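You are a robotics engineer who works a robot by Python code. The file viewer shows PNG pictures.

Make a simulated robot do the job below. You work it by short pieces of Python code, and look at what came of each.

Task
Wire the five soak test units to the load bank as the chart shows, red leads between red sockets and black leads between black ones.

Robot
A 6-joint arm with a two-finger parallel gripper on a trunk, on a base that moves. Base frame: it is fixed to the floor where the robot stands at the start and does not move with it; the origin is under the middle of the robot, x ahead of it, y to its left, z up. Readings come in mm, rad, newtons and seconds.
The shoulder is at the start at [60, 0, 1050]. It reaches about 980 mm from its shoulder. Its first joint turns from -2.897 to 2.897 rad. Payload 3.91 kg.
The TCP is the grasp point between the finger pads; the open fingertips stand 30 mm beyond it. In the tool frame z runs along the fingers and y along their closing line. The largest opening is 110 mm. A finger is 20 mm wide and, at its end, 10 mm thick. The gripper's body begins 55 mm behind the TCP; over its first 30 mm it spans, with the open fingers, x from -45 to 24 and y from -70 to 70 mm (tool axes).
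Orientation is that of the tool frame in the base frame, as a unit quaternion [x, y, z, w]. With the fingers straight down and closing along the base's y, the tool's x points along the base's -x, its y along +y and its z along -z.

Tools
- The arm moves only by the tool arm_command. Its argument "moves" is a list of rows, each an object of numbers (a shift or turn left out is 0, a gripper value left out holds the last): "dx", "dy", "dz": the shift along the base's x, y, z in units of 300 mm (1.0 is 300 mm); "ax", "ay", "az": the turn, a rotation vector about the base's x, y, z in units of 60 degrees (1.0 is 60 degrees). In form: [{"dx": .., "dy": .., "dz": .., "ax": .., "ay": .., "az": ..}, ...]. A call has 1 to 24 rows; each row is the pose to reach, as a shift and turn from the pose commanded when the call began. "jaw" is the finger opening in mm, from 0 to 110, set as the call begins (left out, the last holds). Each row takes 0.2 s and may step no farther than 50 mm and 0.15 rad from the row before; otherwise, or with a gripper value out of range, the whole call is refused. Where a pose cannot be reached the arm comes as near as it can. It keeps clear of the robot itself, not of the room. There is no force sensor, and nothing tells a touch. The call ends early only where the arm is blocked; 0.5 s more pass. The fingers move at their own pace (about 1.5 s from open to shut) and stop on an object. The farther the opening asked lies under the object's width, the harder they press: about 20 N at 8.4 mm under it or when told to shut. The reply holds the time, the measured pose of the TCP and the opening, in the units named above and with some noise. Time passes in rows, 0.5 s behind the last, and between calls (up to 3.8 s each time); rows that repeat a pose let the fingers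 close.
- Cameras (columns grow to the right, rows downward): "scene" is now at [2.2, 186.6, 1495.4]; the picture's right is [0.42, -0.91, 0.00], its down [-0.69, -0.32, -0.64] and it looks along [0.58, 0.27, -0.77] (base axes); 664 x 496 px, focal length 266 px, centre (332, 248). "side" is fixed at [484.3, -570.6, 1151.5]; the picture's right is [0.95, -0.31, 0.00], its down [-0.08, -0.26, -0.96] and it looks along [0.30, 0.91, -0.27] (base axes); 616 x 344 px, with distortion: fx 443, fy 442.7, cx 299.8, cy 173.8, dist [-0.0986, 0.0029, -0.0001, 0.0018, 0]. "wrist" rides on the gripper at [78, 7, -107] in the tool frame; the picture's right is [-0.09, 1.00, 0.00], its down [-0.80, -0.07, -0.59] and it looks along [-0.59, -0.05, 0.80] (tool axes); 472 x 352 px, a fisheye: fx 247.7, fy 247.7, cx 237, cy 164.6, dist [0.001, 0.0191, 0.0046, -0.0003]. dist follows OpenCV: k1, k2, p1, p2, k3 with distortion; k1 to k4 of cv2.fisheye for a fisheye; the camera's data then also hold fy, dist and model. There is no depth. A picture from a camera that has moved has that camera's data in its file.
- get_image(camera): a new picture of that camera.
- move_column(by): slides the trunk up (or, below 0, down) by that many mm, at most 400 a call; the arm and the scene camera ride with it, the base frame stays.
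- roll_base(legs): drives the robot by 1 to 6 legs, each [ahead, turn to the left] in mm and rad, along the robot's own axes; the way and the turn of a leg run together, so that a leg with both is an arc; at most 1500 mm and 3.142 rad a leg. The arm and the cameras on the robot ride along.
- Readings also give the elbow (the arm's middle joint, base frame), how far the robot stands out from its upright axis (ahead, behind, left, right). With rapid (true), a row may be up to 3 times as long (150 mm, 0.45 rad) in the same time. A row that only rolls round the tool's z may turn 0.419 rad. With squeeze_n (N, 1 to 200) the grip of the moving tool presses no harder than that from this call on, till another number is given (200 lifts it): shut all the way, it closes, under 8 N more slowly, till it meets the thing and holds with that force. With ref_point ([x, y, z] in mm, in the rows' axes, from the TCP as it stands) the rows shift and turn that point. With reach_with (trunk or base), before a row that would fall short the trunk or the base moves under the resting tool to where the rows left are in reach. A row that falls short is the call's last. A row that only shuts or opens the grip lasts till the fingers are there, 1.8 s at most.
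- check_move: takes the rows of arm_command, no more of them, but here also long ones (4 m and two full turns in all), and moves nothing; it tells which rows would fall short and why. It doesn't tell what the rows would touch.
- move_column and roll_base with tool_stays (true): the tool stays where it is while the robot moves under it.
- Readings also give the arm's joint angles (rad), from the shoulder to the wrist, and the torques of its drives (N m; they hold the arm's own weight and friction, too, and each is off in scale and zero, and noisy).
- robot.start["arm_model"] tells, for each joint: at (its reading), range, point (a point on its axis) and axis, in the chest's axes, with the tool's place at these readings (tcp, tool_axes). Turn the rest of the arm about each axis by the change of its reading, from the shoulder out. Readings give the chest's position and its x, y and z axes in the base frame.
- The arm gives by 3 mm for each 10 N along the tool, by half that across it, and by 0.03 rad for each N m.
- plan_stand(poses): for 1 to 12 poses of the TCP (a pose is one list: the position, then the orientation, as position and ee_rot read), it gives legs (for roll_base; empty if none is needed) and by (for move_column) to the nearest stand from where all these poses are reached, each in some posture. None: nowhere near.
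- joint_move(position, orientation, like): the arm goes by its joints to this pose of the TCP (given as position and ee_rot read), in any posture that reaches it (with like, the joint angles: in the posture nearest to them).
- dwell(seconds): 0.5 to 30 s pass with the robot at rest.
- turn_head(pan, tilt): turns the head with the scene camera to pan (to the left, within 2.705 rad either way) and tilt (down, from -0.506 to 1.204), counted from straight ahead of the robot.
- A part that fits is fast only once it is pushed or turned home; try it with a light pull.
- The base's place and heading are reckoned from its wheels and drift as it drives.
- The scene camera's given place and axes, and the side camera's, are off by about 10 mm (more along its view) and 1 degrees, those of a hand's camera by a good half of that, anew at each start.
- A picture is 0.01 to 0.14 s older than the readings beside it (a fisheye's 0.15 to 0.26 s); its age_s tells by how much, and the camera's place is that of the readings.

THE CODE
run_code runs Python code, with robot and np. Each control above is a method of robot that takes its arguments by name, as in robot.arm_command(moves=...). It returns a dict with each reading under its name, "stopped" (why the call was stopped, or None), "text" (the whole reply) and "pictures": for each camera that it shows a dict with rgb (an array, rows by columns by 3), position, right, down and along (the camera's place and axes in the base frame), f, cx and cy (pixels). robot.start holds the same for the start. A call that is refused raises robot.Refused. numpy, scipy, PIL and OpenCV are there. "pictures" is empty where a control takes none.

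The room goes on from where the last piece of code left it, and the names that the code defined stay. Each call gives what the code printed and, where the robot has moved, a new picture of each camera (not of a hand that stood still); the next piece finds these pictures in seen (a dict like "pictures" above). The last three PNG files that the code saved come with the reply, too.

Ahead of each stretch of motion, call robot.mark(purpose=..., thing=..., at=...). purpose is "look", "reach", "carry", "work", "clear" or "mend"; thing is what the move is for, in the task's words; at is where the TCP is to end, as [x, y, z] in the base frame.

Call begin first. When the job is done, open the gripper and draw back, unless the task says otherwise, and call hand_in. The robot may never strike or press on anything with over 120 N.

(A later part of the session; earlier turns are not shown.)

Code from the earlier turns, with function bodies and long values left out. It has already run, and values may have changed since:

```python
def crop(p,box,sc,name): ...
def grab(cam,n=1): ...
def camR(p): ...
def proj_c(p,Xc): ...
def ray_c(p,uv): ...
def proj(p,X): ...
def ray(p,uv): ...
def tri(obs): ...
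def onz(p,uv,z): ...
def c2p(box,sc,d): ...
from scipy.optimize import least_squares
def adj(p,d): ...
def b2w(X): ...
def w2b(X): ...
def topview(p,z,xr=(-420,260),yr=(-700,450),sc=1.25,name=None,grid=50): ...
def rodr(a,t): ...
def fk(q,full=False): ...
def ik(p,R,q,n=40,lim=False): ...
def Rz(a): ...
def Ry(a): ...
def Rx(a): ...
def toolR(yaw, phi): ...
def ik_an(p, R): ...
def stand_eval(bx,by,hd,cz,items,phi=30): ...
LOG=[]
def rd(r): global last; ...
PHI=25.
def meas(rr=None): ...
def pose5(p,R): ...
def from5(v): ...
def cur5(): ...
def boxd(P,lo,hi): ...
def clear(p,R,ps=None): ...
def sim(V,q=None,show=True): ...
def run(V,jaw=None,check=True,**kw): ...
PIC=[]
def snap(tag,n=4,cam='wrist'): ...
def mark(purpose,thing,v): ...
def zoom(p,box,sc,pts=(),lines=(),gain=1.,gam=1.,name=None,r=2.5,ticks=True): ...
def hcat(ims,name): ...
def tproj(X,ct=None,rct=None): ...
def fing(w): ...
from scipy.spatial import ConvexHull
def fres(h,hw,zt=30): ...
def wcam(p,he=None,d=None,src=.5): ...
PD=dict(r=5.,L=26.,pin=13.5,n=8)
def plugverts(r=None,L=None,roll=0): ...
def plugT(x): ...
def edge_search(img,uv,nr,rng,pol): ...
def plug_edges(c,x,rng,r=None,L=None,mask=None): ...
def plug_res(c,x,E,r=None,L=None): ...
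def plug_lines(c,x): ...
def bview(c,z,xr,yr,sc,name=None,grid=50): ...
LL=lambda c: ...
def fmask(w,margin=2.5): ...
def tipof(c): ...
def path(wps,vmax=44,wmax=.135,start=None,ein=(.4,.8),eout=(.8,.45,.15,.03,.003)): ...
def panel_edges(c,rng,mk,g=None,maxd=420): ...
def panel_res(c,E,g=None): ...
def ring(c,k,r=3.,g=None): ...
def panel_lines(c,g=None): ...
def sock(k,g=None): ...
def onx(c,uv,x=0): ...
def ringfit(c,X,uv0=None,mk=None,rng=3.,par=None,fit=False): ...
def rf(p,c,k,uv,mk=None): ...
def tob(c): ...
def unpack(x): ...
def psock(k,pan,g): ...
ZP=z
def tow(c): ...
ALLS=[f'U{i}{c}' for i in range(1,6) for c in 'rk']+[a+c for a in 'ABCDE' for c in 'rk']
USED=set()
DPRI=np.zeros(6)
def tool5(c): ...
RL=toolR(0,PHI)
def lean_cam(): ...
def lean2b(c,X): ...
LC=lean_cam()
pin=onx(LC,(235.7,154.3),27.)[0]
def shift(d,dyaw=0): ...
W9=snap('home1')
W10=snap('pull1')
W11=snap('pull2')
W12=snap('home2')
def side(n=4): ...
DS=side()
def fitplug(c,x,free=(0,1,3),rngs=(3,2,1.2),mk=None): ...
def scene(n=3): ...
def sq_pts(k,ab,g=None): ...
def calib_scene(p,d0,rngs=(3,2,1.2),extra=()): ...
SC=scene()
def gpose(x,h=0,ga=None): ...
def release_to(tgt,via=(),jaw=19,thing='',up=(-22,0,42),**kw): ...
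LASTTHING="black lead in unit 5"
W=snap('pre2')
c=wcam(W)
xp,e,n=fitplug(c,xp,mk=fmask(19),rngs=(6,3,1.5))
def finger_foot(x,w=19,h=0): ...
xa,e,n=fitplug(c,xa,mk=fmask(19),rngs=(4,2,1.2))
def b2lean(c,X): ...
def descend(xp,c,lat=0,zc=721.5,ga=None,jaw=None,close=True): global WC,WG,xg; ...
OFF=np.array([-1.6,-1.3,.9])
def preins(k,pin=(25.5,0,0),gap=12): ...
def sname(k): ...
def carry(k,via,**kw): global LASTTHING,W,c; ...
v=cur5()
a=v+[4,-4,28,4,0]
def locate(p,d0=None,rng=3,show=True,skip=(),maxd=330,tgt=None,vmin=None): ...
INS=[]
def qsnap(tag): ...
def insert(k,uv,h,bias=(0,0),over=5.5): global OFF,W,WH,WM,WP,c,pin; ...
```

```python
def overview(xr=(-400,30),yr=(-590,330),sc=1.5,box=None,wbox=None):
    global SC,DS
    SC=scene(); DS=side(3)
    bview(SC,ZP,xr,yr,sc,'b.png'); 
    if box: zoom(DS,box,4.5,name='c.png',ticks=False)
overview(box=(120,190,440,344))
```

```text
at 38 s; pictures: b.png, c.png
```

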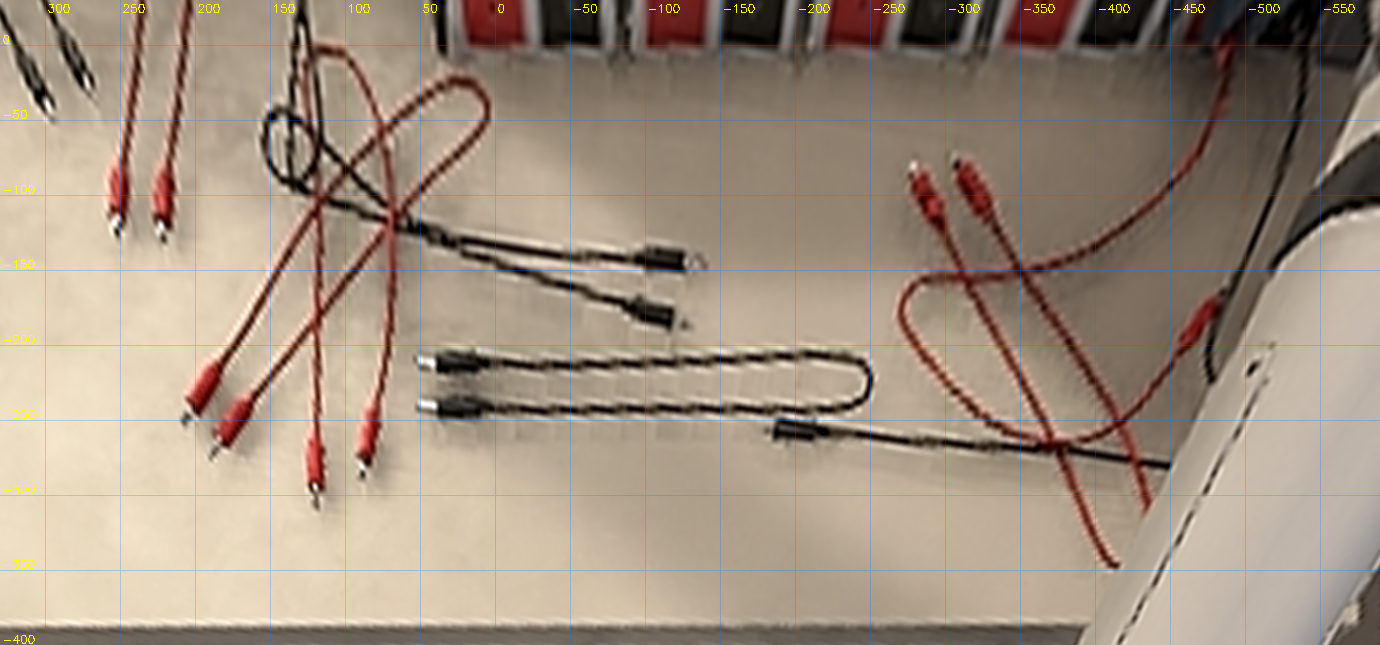

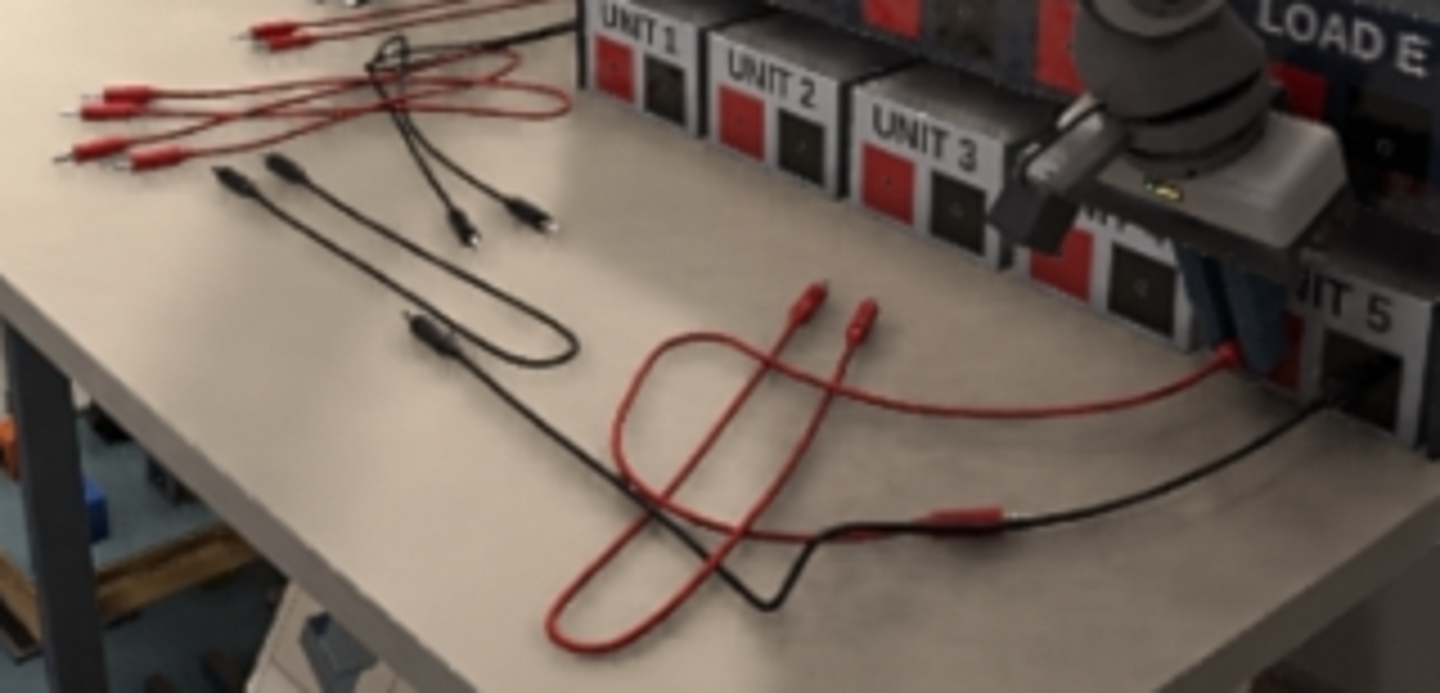

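```python
def plug_edges(c,x,rng,r=None,L=None,mask=None):
    t,R=plugT(x); Vv=plugverts(r,L); uv=proj(c,Vv@R.T+t); h=ConvexHull(uv).vertices; cen=uv.mean(0); out=[]
    L_=L or PD['L']; ax=proj(c,np.array([[-L_-25,0,0],[15,0,0]])@R.T+t); ad=(ax[1]-ax[0])/np.linalg.norm(ax[1]-ax[0]); an=np.array([-ad[1],ad[0]]); pxmm=c['f']/np.linalg.norm(t-c['position'])
    for a,b in zip(h,np.roll(h,-1)):
        d=uv[b]-uv[a]; l=np.linalg.norm(d); n=np.array([d[1],-d[0]])/l; n*=np.sign(n@(uv[a]-cen)); k=max(1,int(l/1.2))
        for s_ in (np.arange(k)+.5)/k:
            u=uv[a]+d*s_; sd_=(a<PD['n'])!=(b<PD['n'])
            if not sd_ and a>=PD['n'] and abs((u-ax[0])@an)<4.0*pxmm: continue
            if mask is not None and not mask(u): continue
            out.append((a,b,s_,u,n))
    uv=np.array([o[3] for o in out]); nr=np.array([o[4] for o in out]); im=c['f32']; px=im[int(cen[1]),int(cen[0])]
    ch=(im[...,1]/(im[...,0]+8)*150) if (px[0]>1.6*px[1] and pxmm>.9) else np.log(im[...,1]+12)*70
    off,g=edge_search(ch,uv,nr,rng,1); k=g>3
    return dict(a=np.array([o[0] for o in out])[k],b=np.array([o[1] for o in out])[k],s=np.array([o[2] for o in out])[k],uv=(uv+nr*off[:,None])[k],n=nr[k])
def look_plug(x0,rngs=(6,3,1.5),box=(150,20,310,135)):
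    global W,c,xp
    W=snap('pre'); c=wcam(W); xp,e,n=fitplug(c,x0[:4],mk=fmask(last['gripper_width']),rngs=rngs); print('plug',xp,'rms %.2f'%e,n,'tip',tool5(c),'pitch-free',fitplug(c,xp,free=(0,1,3,4),mk=fmask(last['gripper_width']),rngs=(1.5,))[0])
    zoom(W,box,5.5,lines=plug_lines(c,xp)+[proj(c,f) for f in finger_foot(xp)],gam=.7,name='a.png')
x0,e,n=fitplug(SC,[-80,-310,ZP,32]); print(x0,e,n)
release_to(gpose(x0,38),via=[(-65,-420,795,12,PHI)],thing='red lead for unit 4')
look_plug(x0)
```

```text
[ -82.65 -309.74  724.58   31.91    0.  ] 0.4615419720358248 15
t 38.6 cmd [ -13.7  -475.23  741.85   -0.02   25.  ] meas-cmd [-0.56 -1.13  0.43  0.17  0.33] jaw 18.5 tq [0.28, -25.43, -0.5, -8.59, 0.02, -0.49, -0.02]
rows 10 ok True q_end [ 0.25  0.59  1.62  0.5   0.68 -1.16] margin [2.47 1.23 0.94 2.36 1.28 1.84] maxstep 0.15 minJ5 0.68 clear hand/arm/table [ 10.95  27.53 104.35]
t 40.7 cmd [ -93.26 -316.35  762.58   31.91   25.  ] meas-cmd [-0.21 -0.87 -0.57  0.05  0.03] jaw 18.5 tq [1.64, -21.06, -0.75, -7.78, 0.34, -0.3, -0.04]
cam in tool (meas) [  78.6     6.1  -107.31] (cmd) [  79.48    5.11 -107.05] rot [ 0.02 -0.02 -0.  ] [ 0.04 -0.14 -0.12]
plug [ -84.53 -311.72  724.58   32.48    0.  ] rms 0.25 63 tip [ -93.41 -317.69  762.39   31.97   25.04] pitch-free [ -84.73 -311.85  724.58   32.33   -1.58]
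at 41 s; pictures: scene, wrist, side, a.png
```

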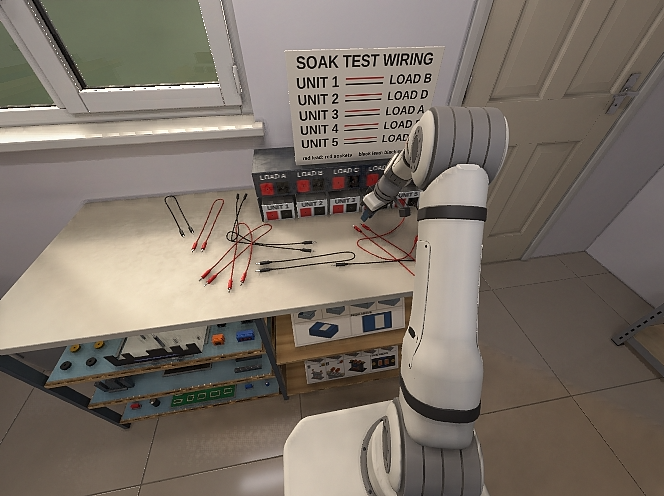

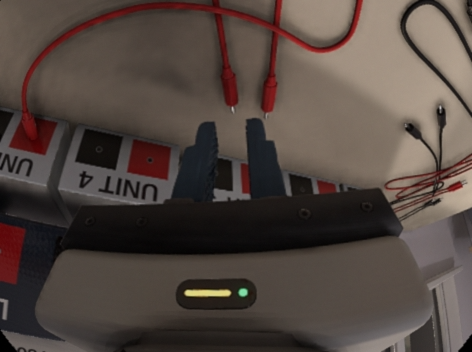

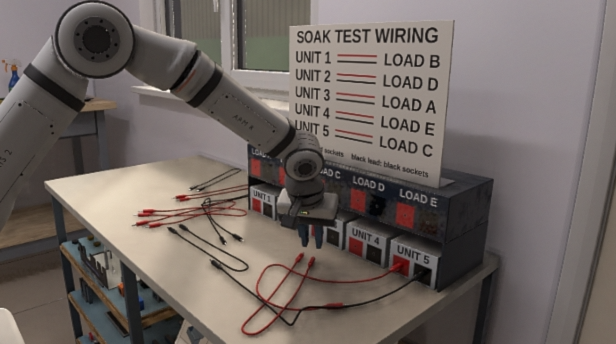

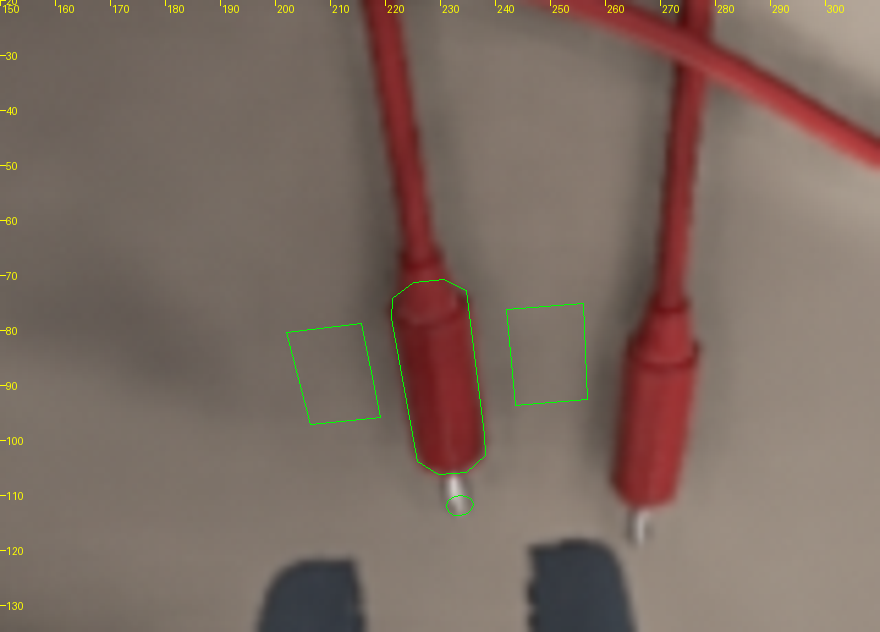

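```python
def gripped():
    w=last['gripper_width']; ok=8.3<w<10.8
    if not ok: print('BAD GRIP',w)
    return ok
def carry(k,via,pinx=24,**kw):
    global W,c,LASTTHING
    t=preins(k,(pinx,0,0)); LASTTHING=('red' if k[-1]=='r' else 'black')+' lead to '+sname(k)
    mark('carry',LASTTHING,np.r_[sock(k)-[15,0,0],0,PHI]); run(path(list(via)+[t],**kw)); W=snap('preins '+k); c,d,h=locate(W)
    hcat([zoom(WG,(212,108,258,175),9,gam=.55,lines=plug_lines(wcam(WG),xg)),zoom(WC,(212,108,258,175),9,gam=.55),zoom(W,(212,108,258,175),9,gam=.55,lines=[ring(c,k,5)])],'a.png')
cg=descend(xp,c,lat=-.5,zc=721.0)
if gripped(): carry('U4r',[cur5()+[6,-8,20,-6,0],(-60,-348,752,8,PHI)],vmax=30)
```

```text
rows 7 ok True q_end [ 0.25  0.65  1.65  0.57  0.61 -1.25] margin [2.61 1.41 0.91 2.3  1.32 1.75] maxstep 0.03 minJ5 0.61 clear hand/arm/table [68.57 91.27 68.05]
t 42.2 cmd [ -94.66 -317.51  721.     32.48   25.  ] meas-cmd [-1.14 -1.1   2.8   0.02  0.4 ] jaw 18.5 tq [0.79, -18.53, -0.6, -5.56, 0.05, -0.29, -0.07]
cam in tool (meas) [  78.41    7.52 -106.86] (cmd) [  79.58    7.2  -109.5 ] rot [-0.1  -0.02 -0.16] [ 0.29 -0.05 -0.15]
tip [ -96.07 -318.4   723.87   32.47   25.35] plug [ -86.08 -311.26  724.58   33.25    0.  ] rms 0.67 64 in hand [12.26  0.66  0.64] dyaw 0.8
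t 43.0 cmd [ -94.66 -317.51  721.     32.48   25.  ] meas-cmd [-1.36 -1.33  2.8   0.02  0.4 ] jaw 9.4 tq [0.88, -17.62, -0.55, -5.02, -0.1, -0.35, -0.07]
cam in tool (meas) [  78.16    7.08 -105.08] (cmd) [  79.59    6.69 -107.85] rot [-0.05  0.03 -0.1 ] [ 0.34  0.   -0.09]
rows 9 ok True q_end [ 0.21  0.71  1.47  0.17  0.54 -0.34] margin [2.61 1.35 0.91 2.28 1.39 1.74] maxstep 0.20 minJ5 0.54 clear hand/arm/table [24.85 41.41 78.49]
t 44.9 cmd [ -33.91 -356.36  743.27    0.     25.  ] meas-cmd [-1.21 -1.01  0.91  0.14 -0.13] jaw 9.4 tq [0.83, -24.2, -0.93, -8.0, 0.06, -0.71, -0.12]
cam in tool (meas) [  78.08    6.86 -106.49] (cmd) [  78.49    5.22 -108.03] rot [ 0.05 -0.05 -0.07] [-0.1  -0.26 -0.17]
d [-1.39  0.05  0.69 -0.07 -0.    0.1 ] tip [ -36.27 -357.33  745.01    0.24   24.9 ] {'U2k': [-0.04, -0.06], 'U3r': [0.2, 0.07], 'U3k': [-0.08, -0.01]}
at 45 s; pictures: scene, wrist, side, a.png
```

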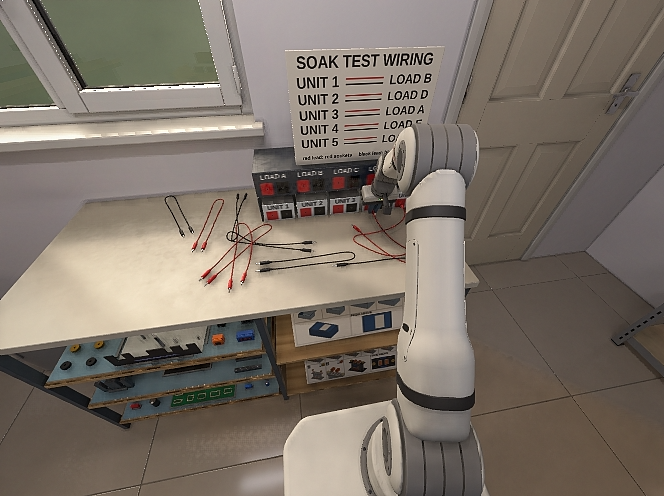

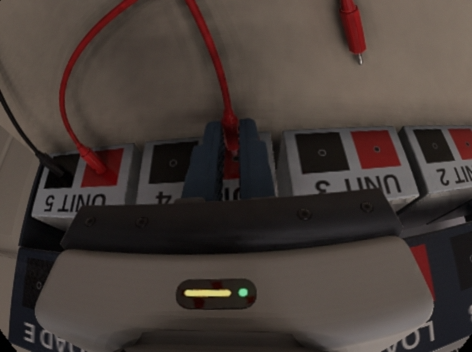

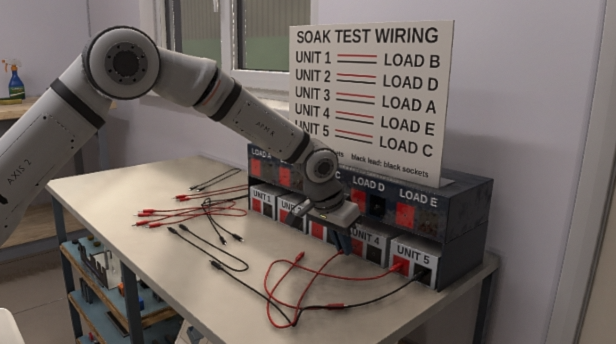

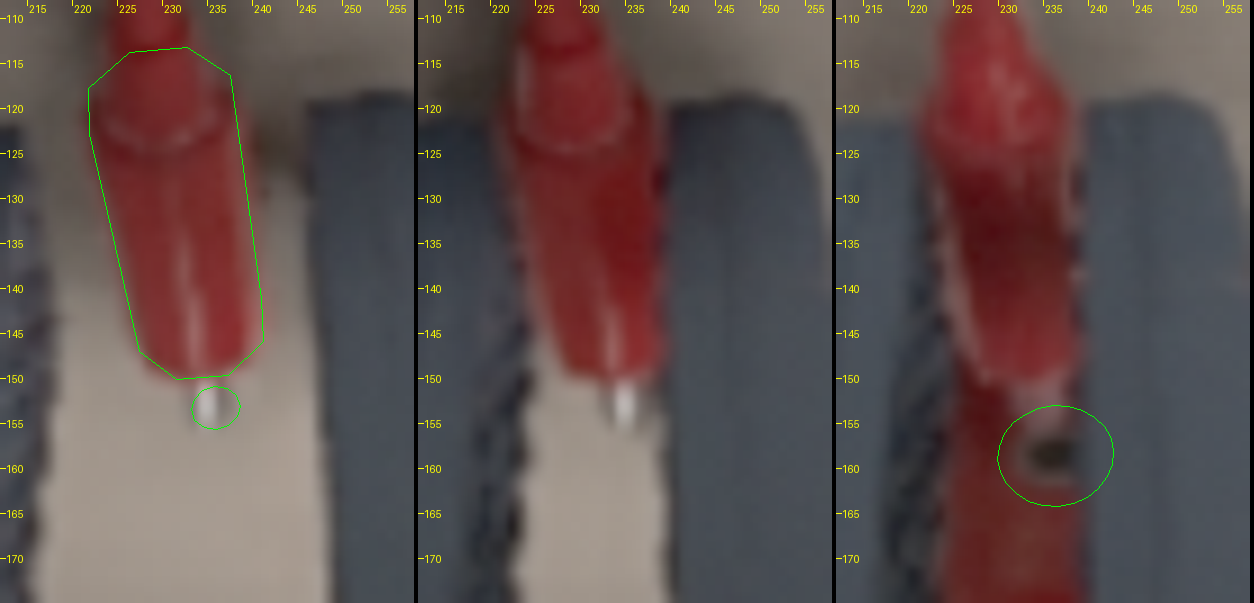

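```python
insert('U4r',(234.7,153.2),0.)
overview(box=(120,190,440,344))
```

```text
d [-1.36  0.32  0.7  -0.12 -0.    0.04] tip [ -36.24 -357.1   745.03    0.19   24.9 ] {'U2k': [-0.01, -0.04], 'U3r': [0.1, 0.07], 'U3k': [-0.27, -0.01], 'U4r': [0.34, -0.09], 'U4k': [-0.08, 0.07]}
pin [25.38 -0.13  0.  ] to go [10.85  0.31 -1.69] OFF [-2.33 -0.74  1.76]
rows 6 ok True q_end [ 0.21  0.74  1.41  0.16  0.57 -0.32] margin [2.65 1.32 1.09 2.69 1.44 2.66] maxstep 0.02 minJ5 0.54 clear hand/arm/table [ 9.91 26.56 88.33]
t 46.2 cmd [ -19.05 -356.05  741.28   -0.19   25.  ] meas-cmd [-2.18 -1.46  1.47  0.4  -0.29] jaw 9.4 tq [-0.85, -24.48, -0.42, -9.16, 0.21, -1.16, -0.03]
half: pin-hole [ 2.8  -0.23 -0.36] dtq5 -0.45
rows 5 ok True q_end [ 0.2   0.77  1.36  0.15  0.59 -0.3 ] margin [2.65 1.29 1.15 2.7  1.42 2.68] maxstep 0.02 minJ5 0.57 clear hand/arm/table [ 0.   14.16 88.03]
t 47.9 cmd [  -6.65 -356.05  740.98   -0.19   25.  ] meas-cmd [-7.6  -2.36  1.01  0.14 -1.01] jaw 9.4 tq [-2.93, -23.95, -0.96, -13.5, 0.92, -4.05, -0.14]
home: pin-hole [ 9.85 -0.29 -0.16] dtq5 -3.34
rows 4 ok True q_end [ 0.2   0.75  1.39  0.15  0.58 -0.31] margin [2.66 1.29 1.18 2.71 1.39 2.69] maxstep 0.02 minJ5 0.58 clear hand/arm/table [ 0.51 17.16 88.18]
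t 48.7 cmd [ -15.81 -356.05  741.43   -0.19   25.  ] meas-cmd [ 1.7  -2.3   0.47  0.31  0.42] jaw 9.4 tq [0.77, -21.69, -0.9, -5.46, -0.07, 0.35, -0.1]
pull: pin-hole [10.06 -0.26  0.28] dtq5 1.06
at 49 s; pictures: scene, wrist, side, a.png, b.png, c.png
```

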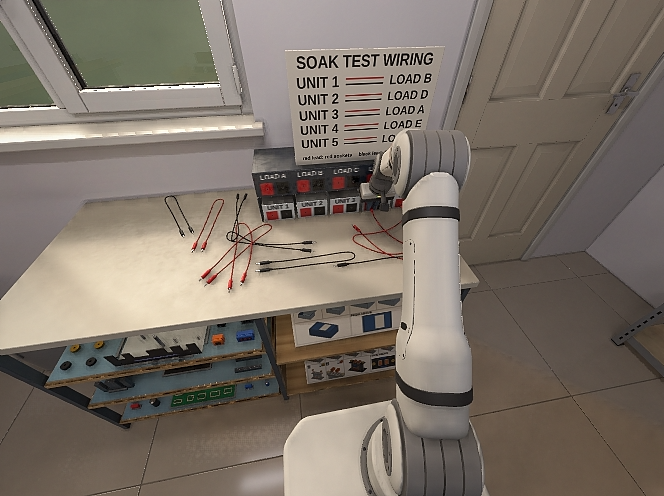

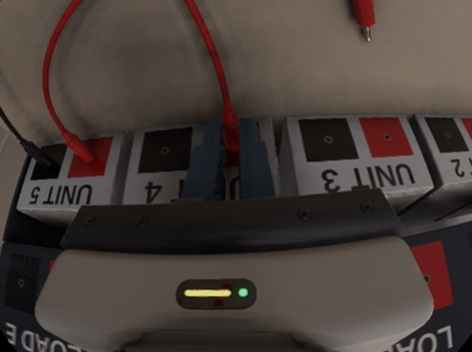

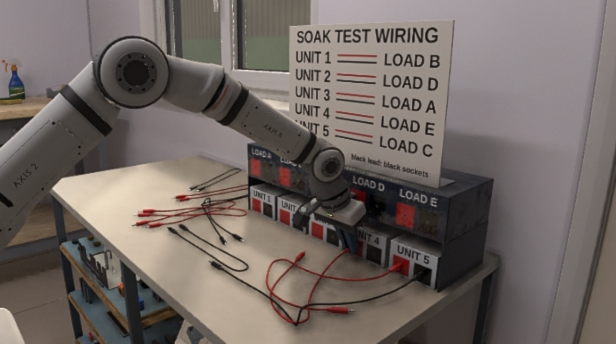

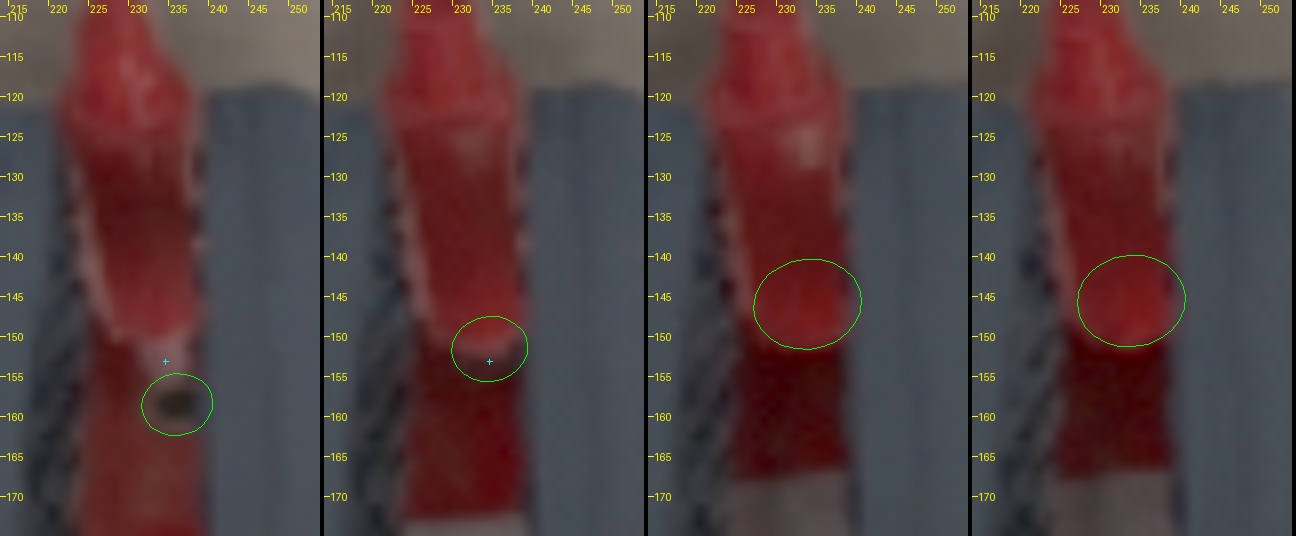

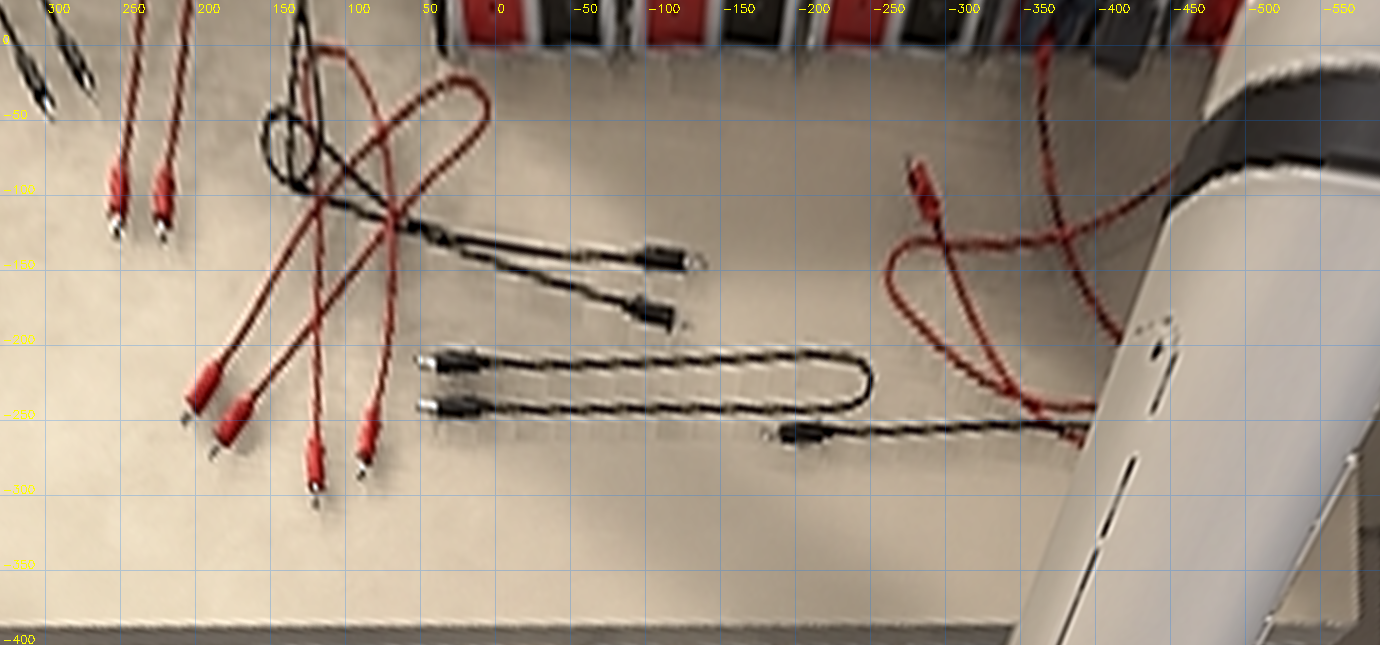

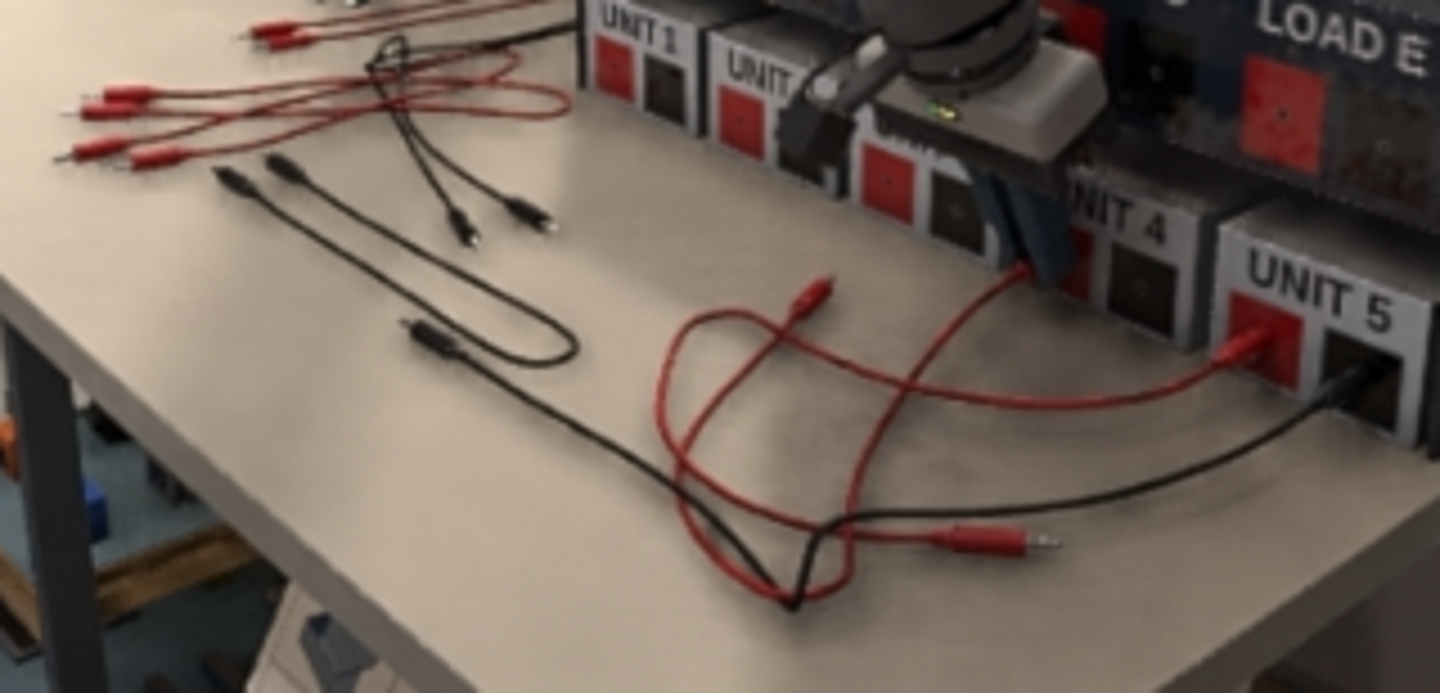

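```python
def insert(k,uv,h=-.6,bias=(0,0),over=5.0,pull=2.2):
    global W,c,OFF,WH,WP,WM,pin
    c,d,hh=locate(W,tgt=k,vmin=uv[1]+3.6); pin=onz(LC,uv,h)[0]; OFF=tipof(c)-cur5()[:3]; t5=last['joint torques'][5]
    e=sock(k)-lean2b(c,pin)+[0,bias[0],bias[1]]; dy=-tool5(c)[3]; print('pin',pin,'to go',e,'OFF',OFF)
    mark('work',LASTTHING,shift(e+[11,0,0]))
    run(path([shift(e+[-5,0,.2],dy),shift(e+[-2,0,0],dy),shift(e+[4.5,0,-.1],dy)],vmax=7,eout=(.6,.2,.02))); WM=qsnap('half '+k); cm,dm,_=locate(WM,d,skip=[k],show=False)
    r1=lean2b(cm,pin)-sock(k); dt=last['joint torques'][5]-t5; print('half: pin-hole',r1,'dtq5 %.2f'%dt)
    Z=lambda p,**kw:zoom(p,(214,112,254,172),6,gam=.55,**kw)
    ims=[Z(W,pts=[uv],lines=[ring(c,k,3.45)]),Z(WM,pts=[uv],lines=[ring(cm,k,3.45)])]
    if r1[0]<1.2 or dt<-1.9: print('NOT IN'); hcat(ims,'a.png'); return False
    run(path([shift([10.9-4.5+over,0,-.2])],vmax=7,eout=(.6,.2,.02))); WH=qsnap('home '+k); ch,dh,_=locate(WH,dm,skip=[k],show=False)
    r2=lean2b(ch,pin)-sock(k); dt=last['joint torques'][5]-t5; print('home: pin-hole',r2,'dtq5 %.2f'%dt)
    ims.append(Z(WH,lines=[ring(ch,k,4.75)]))
    if dt>-1.7: print('NO STOP YET'); hcat(ims,'a.png'); return False
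    v=cur5(); v[0]=tipof(ch)[0]-OFF[0]-pull; v[2]=tipof(ch)[2]-OFF[2]-.2
    run(path([v],vmax=8,eout=(.6,.2,.02))); WP=qsnap('pull '+k); cp,dp,_=locate(WP,dh,skip=[k],show=False)
    r3=lean2b(cp,pin)-sock(k); print('pull: pin-hole',r3,'dtq5 %.2f'%(last['joint torques'][5]-t5))
    ims.append(Z(WP,lines=[ring(cp,k,4.75)])); hcat(ims,'a.png')
    INS.append((k,uv,h,pin,r1,r2,r3)); USED.add(k); return r3[0]>r2[0]-.6
x0,e,n=fitplug(SC,[-210,38,ZP,90]); print(x0,e,n)
release_to(gpose(x0,38),via=[(-130,-170,805,45,PHI)],thing='black lead for unit 4')
look_plug(x0)
```

```text
[-212.27   39.29  724.58   92.55    0.  ] 0.34053434615878914 19
t 49.6 cmd [ -15.81 -356.05  741.43   -0.19   25.  ] meas-cmd [-1.91 -0.6   1.36  0.15 -0.09] jaw 19.6 tq [0.85, -23.74, -0.41, -8.43, 0.01, -0.52, -0.05]
rows 18 ok True q_end [-0.29  0.54  1.71  0.57  0.86 -1.69] margin [2.57 1.32 0.81 2.29 1.14 1.31] maxstep 0.16 minJ5 0.58 clear hand/arm/table [ 13.57  30.22 104.16]
t 53.6 cmd [-211.71   26.8   762.58   92.55   25.  ] meas-cmd [-0.99  0.35  0.81 -0.14 -0.05] jaw 19.6 tq [0.86, -20.38, -0.33, -7.35, 0.39, -0.09, -0.09]
cam in tool (meas) [  79.59    8.97 -106.18] (cmd) [  78.74   10.36 -106.81] rot [-0.18 -0.23 -0.06] [-0.22 -0.08 -0.08]
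plug [-211.83   38.64  724.58   90.65    0.  ] rms 0.31 60 tip [-214.01   26.55  762.83   92.5    24.87] pitch-free [-211.84   38.3   724.58   90.55   -2.27]
at 54 s; pictures: scene, wrist, side, a.png
```

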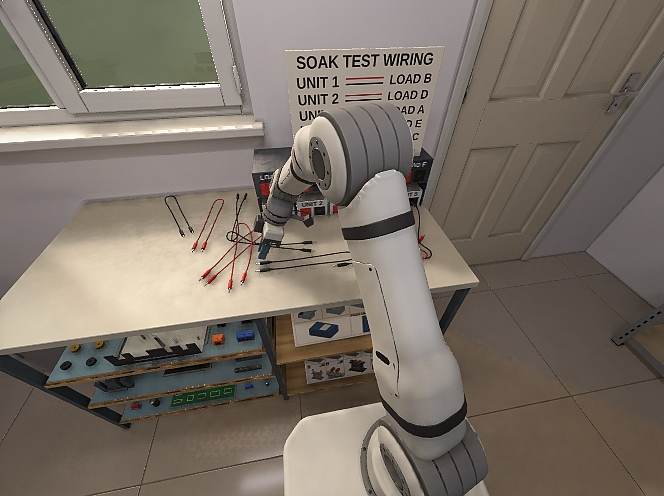

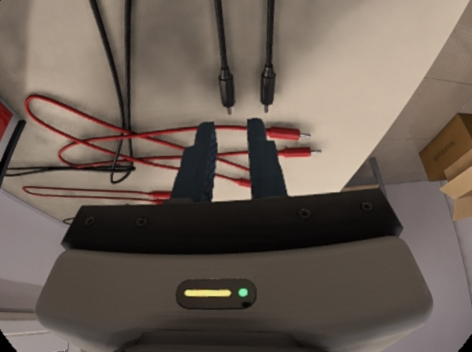

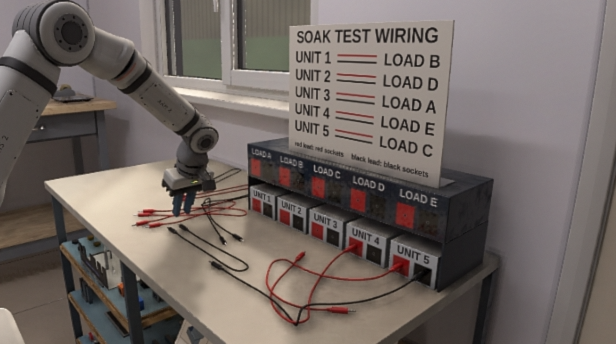

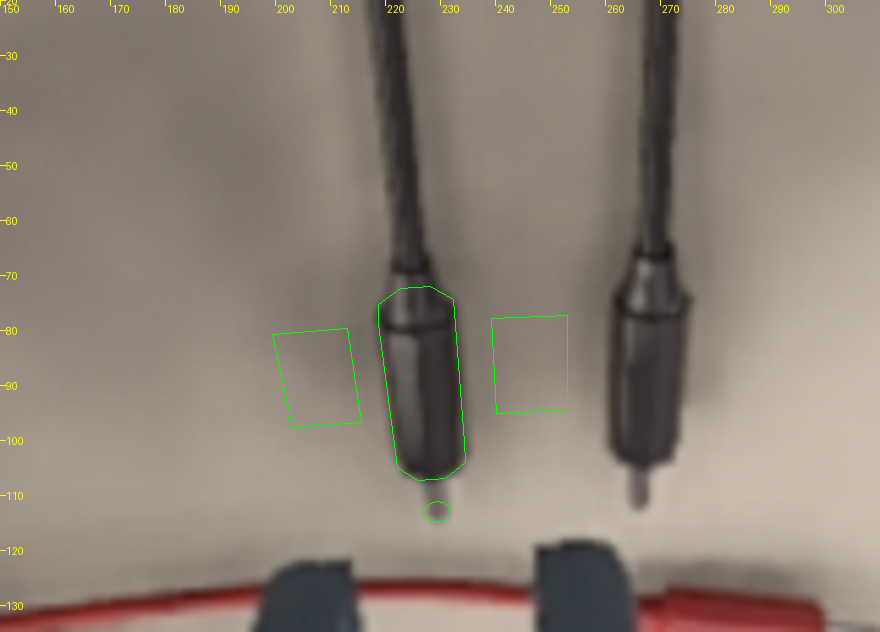

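```python
cg=descend(xp,c,lat=-.5,zc=721.0)
if gripped(): carry('U4k',[cur5()+[4,-15,55,-4,0],(-165,-190,900,48,PHI),(-80,-375,830,10,PHI),(-48,-405,768,1,PHI)])
```

```text
rows 7 ok True q_end [-0.29  0.6   1.74  0.62  0.78 -1.73] margin [2.57 1.46 0.82 2.24 1.15 1.27] maxstep 0.03 minJ5 0.78 clear hand/arm/table [138.   149.95  68.05]
t 55.1 cmd [-208.89   26.39  721.     90.65   25.  ] meas-cmd [-0.82 -2.    2.7   0.15 -0.04] jaw 19.6 tq [1.33, -17.4, -0.94, -5.7, -0.15, -0.42, -0.04]
cam in tool (meas) [  78.25    7.43 -105.57] (cmd) [  78.83    7.88 -108.93] rot [0.1  0.12 0.02] [ 0.05 -0.03  0.06]
tip [-209.76   24.76  723.44   90.75   25.  ] plug [-211.     36.79  724.58   91.06    0.  ] rms 0.91 63 in hand [12.04  1.08  1.14] dyaw 0.3
t 55.9 cmd [-208.89   26.39  721.     90.65   25.  ] meas-cmd [-1.14 -2.2   2.74  0.08  0.13] jaw 9.4 tq [1.23, -16.96, -0.84, -6.01, -0.12, -0.6, -0.11]
cam in tool (meas) [  78.42    6.05 -106.93] (cmd) [  79.57    7.01 -110.16] rot [-0.06 -0.06 -0.07] [ 0.07 -0.14 -0.06]
rows 19 ok True q_end [ 0.29  0.74  1.41  0.22  0.58 -0.44] margin [2.57 1.32 0.82 2.24 1.07 1.26] maxstep 0.12 minJ5 0.58 clear hand/arm/table [24.61 41.18 84.93]
t 59.8 cmd [ -33.67 -406.76  743.04   -0.     25.  ] meas-cmd [-0.54 -1.26  0.31  0.19  0.15] jaw 9.4 tq [0.44, -24.28, -0.63, -8.0, 0.16, -0.67, -0.16]
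cam in tool (meas) [  77.      6.25 -107.53] (cmd) [  77.74    4.95 -107.83] rot [ 0.03 -0.1  -0.09] [ 0.19 -0.17  0.2 ]
d [-0.84  0.84  0.59  0.09  0.12  0.24] tip [ -34.62 -407.3   744.74    0.45   25.04] {'U3r': [0.18, -0.07], 'U3k': [-0.05, 0.06], 'Cr': [-0.04, -0.01]}
at 60 s; pictures: scene, wrist, side, a.png
```

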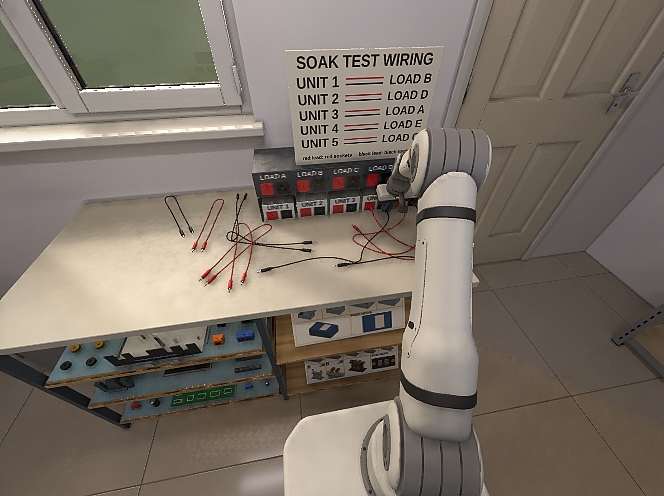

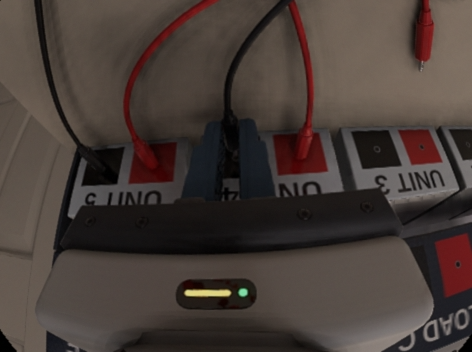

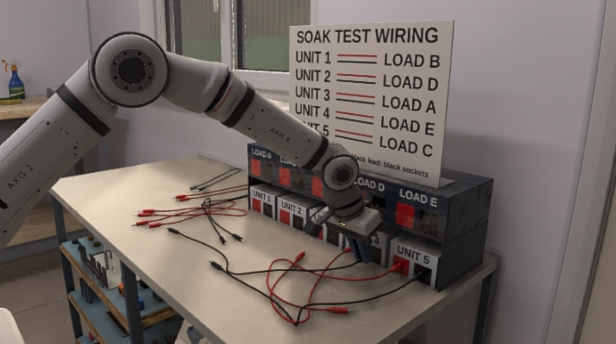

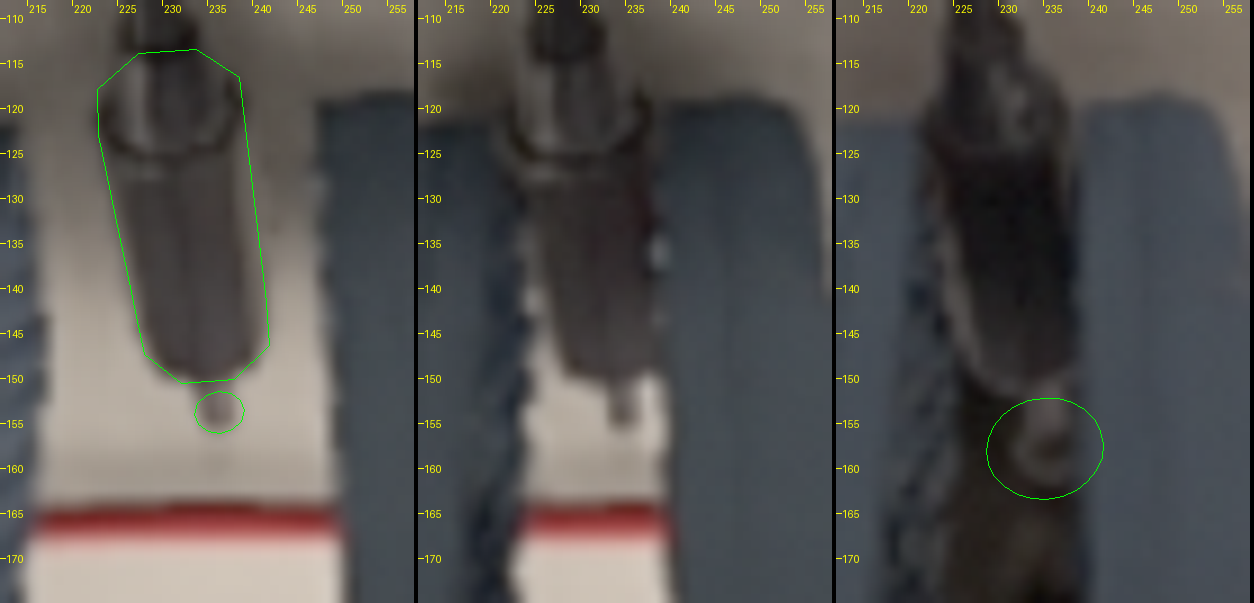

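```python
print(insert('U4k',(235.2,153.9),-.1))
overview(box=(120,190,440,344))
```

```text
d [-1.67  0.56  1.14 -0.03  0.18  0.07] tip [ -35.48 -407.67  745.27    0.29   24.98] {'U3r': [0.3, -0.0], 'U3k': [0.1, 0.11], 'U4k': [-0.15, 0.01], 'Cr': [-0.09, -0.2]}
pin [26.59  0.14 -0.1 ] to go [ 8.89 -0.1  -1.87] OFF [-1.81 -0.92  2.24]
rows 5 ok True q_end [ 0.28  0.77  1.36  0.2   0.6  -0.42] margin [2.57 1.29 1.14 2.64 1.4  2.55] maxstep 0.02 minJ5 0.58 clear hand/arm/table [11.1  27.79 88.12]
t 61.0 cmd [ -20.28 -406.86  741.07   -0.29   25.  ] meas-cmd [-2.54 -1.42 -0.2   0.14 -0.19] jaw 9.4 tq [0.84, -24.62, -0.69, -9.6, 0.24, -1.58, -0.07]
half: pin-hole [ 1.73  0.12 -1.36] dtq5 -0.91
rows 5 ok True q_end [ 0.28  0.8   1.31  0.19  0.63 -0.4 ] margin [2.58 1.26 1.2  2.66 1.38 2.58] maxstep 0.02 minJ5 0.60 clear hand/arm/table [ 0.   16.39 87.92]
t 62.0 cmd [  -8.88 -406.86  740.87   -0.29   25.  ] meas-cmd [-5.69 -0.72  0.1   0.   -0.67] jaw 9.4 tq [-0.82, -24.37, -0.52, -11.59, 0.41, -3.04, -0.03]
home: pin-hole [ 9.28  0.26 -0.64] dtq5 -2.37
rows 4 ok True q_end [ 0.28  0.78  1.34  0.2   0.61 -0.41] margin [2.58 1.27 1.22 2.66 1.37 2.59] maxstep 0.02 minJ5 0.61 clear hand/arm/table [ 2.59 19.28 87.69]
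t 62.9 cmd [ -17.7  -406.86  740.64   -0.29   25.  ] meas-cmd [ 3.15 -1.1   1.37  0.05  0.87] jaw 9.4 tq [2.79, -22.33, -0.68, -4.74, -0.48, 0.93, -0.09]
pull: pin-hole [10.93  0.01  0.26] dtq5 1.60
True
at 63 s; pictures: scene, wrist, side, a.png, b.png, c.png
```

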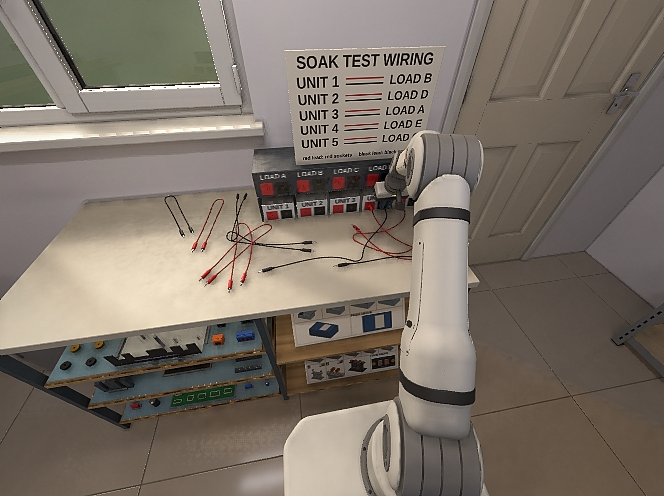

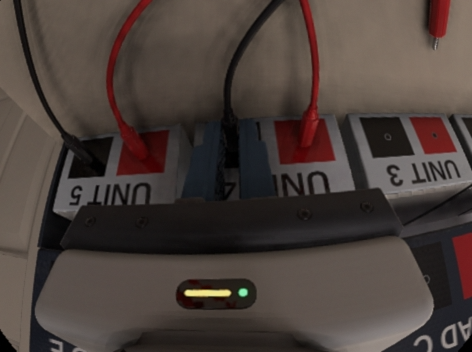

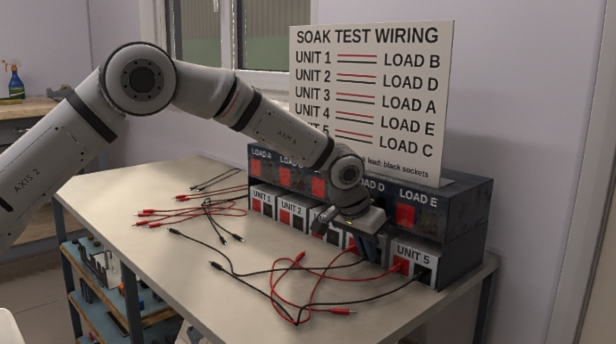

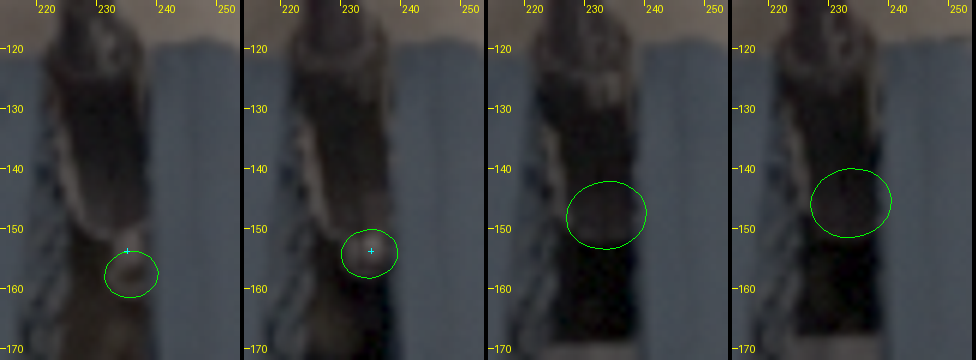

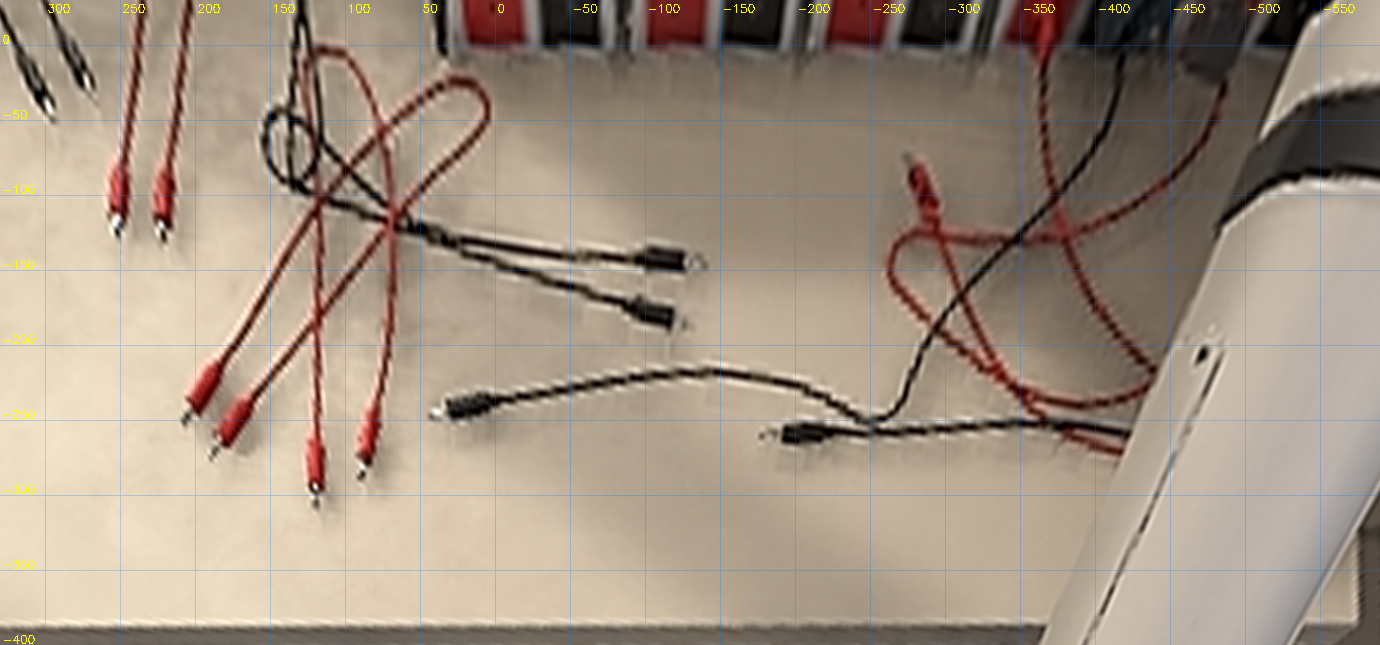

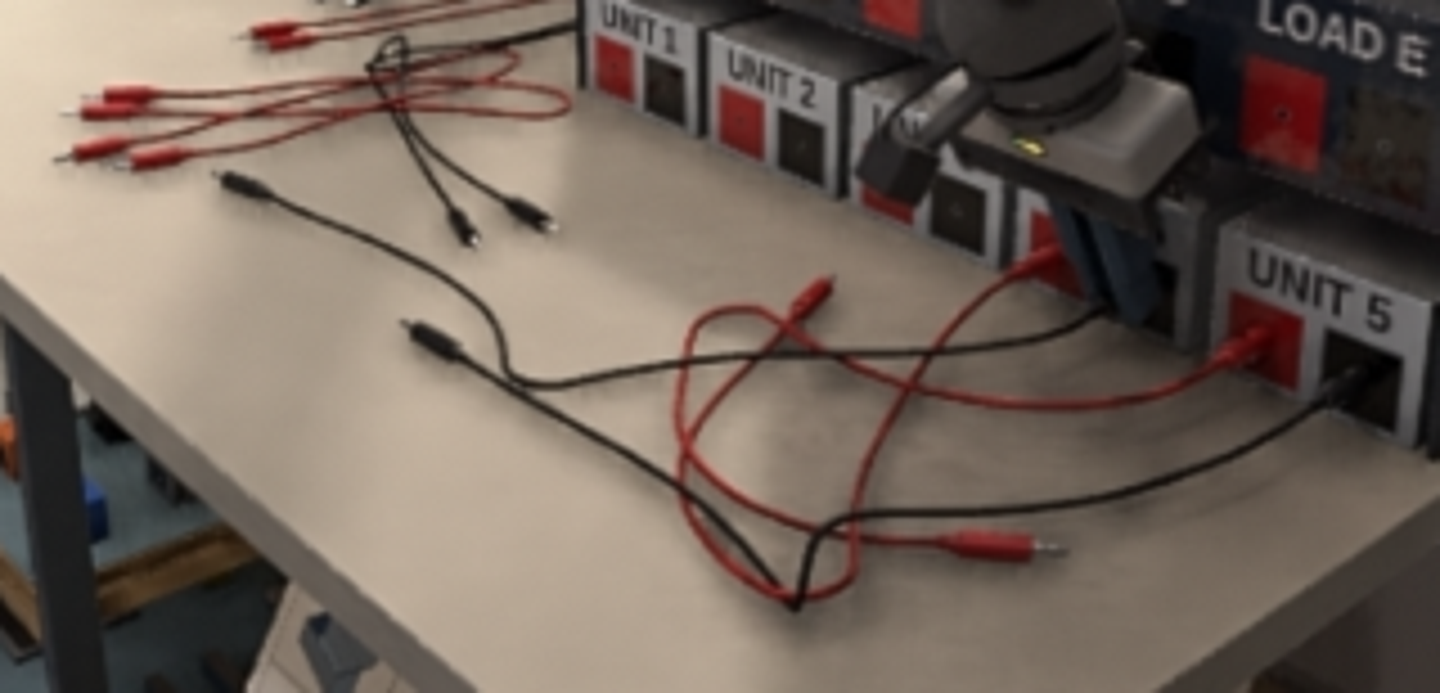

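```python
r=robot.get_image(camera='wrist'); print(r['text'], r['pictures']['wrist']['age_s'], r['pictures']['wrist']['position'], WP['position'])
Wn=qsnap('still'); cn,dn,hn=locate(Wn,WP['d']); print(hn, WP['holes'])
for p in (W9,W10,W11,W12): print(p['tag'],p['last']['time_s'],{k:v.round(2).tolist() for k,v in p['holes'].items()})
print([(l['time_s']) for l in LOG])
```

```text
taken 0.18 [766.7 127.2 831.2] [766.7 127.2 831.2]
d [-1.09  0.43  0.94  0.02  0.    0.13] tip [ -15.64 -407.55  743.25   -0.14   25.87] {'U3r': [0.04, -0.03], 'U3k': [-0.03, 0.03]}
{'U3r': array([434.65, 135.36]), 'U3k': array([387.86, 137.01])} {'U3r': array([434.65, 135.36]), 'U3k': array([387.86, 137.02])}
home1 20.8 {'U4r': [432.04, 135.2], 'U4k': [385.96, 137.06], 'U5r': [304.2, 141.4]}
pull1 22.1 {'U4r': [432.69, 135.92], 'U4k': [386.31, 137.72], 'U5r': [304.19, 141.86]}
pull2 23.0 {'U4r': [432.28, 136.57], 'U4k': [385.95, 138.4], 'U5r': [304.01, 142.6]}
home2 24.3 {'U4r': [432.41, 135.36], 'U4k': [386.13, 137.18], 'U5r': [304.18, 141.55]}
[6.3, 9.7, 10.9, 11.4, 12.5, 16.3, 17.9, 19.3, 20.8, 22.1, 23.0, 24.3, 25.4, 26.2, 29.3, 30.9, 31.7, 34.1, 35.4, 36.5, 37.6, 38.6, 40.7, 42.2, 43.0, 44.9, 46.2, 47.9, 48.7, 49.6, 53.6, 55.1, 55.9, 59.8, 61.0, 62.0, 62.9]
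at 63 s; pictures: none, as the robot has not moved
```

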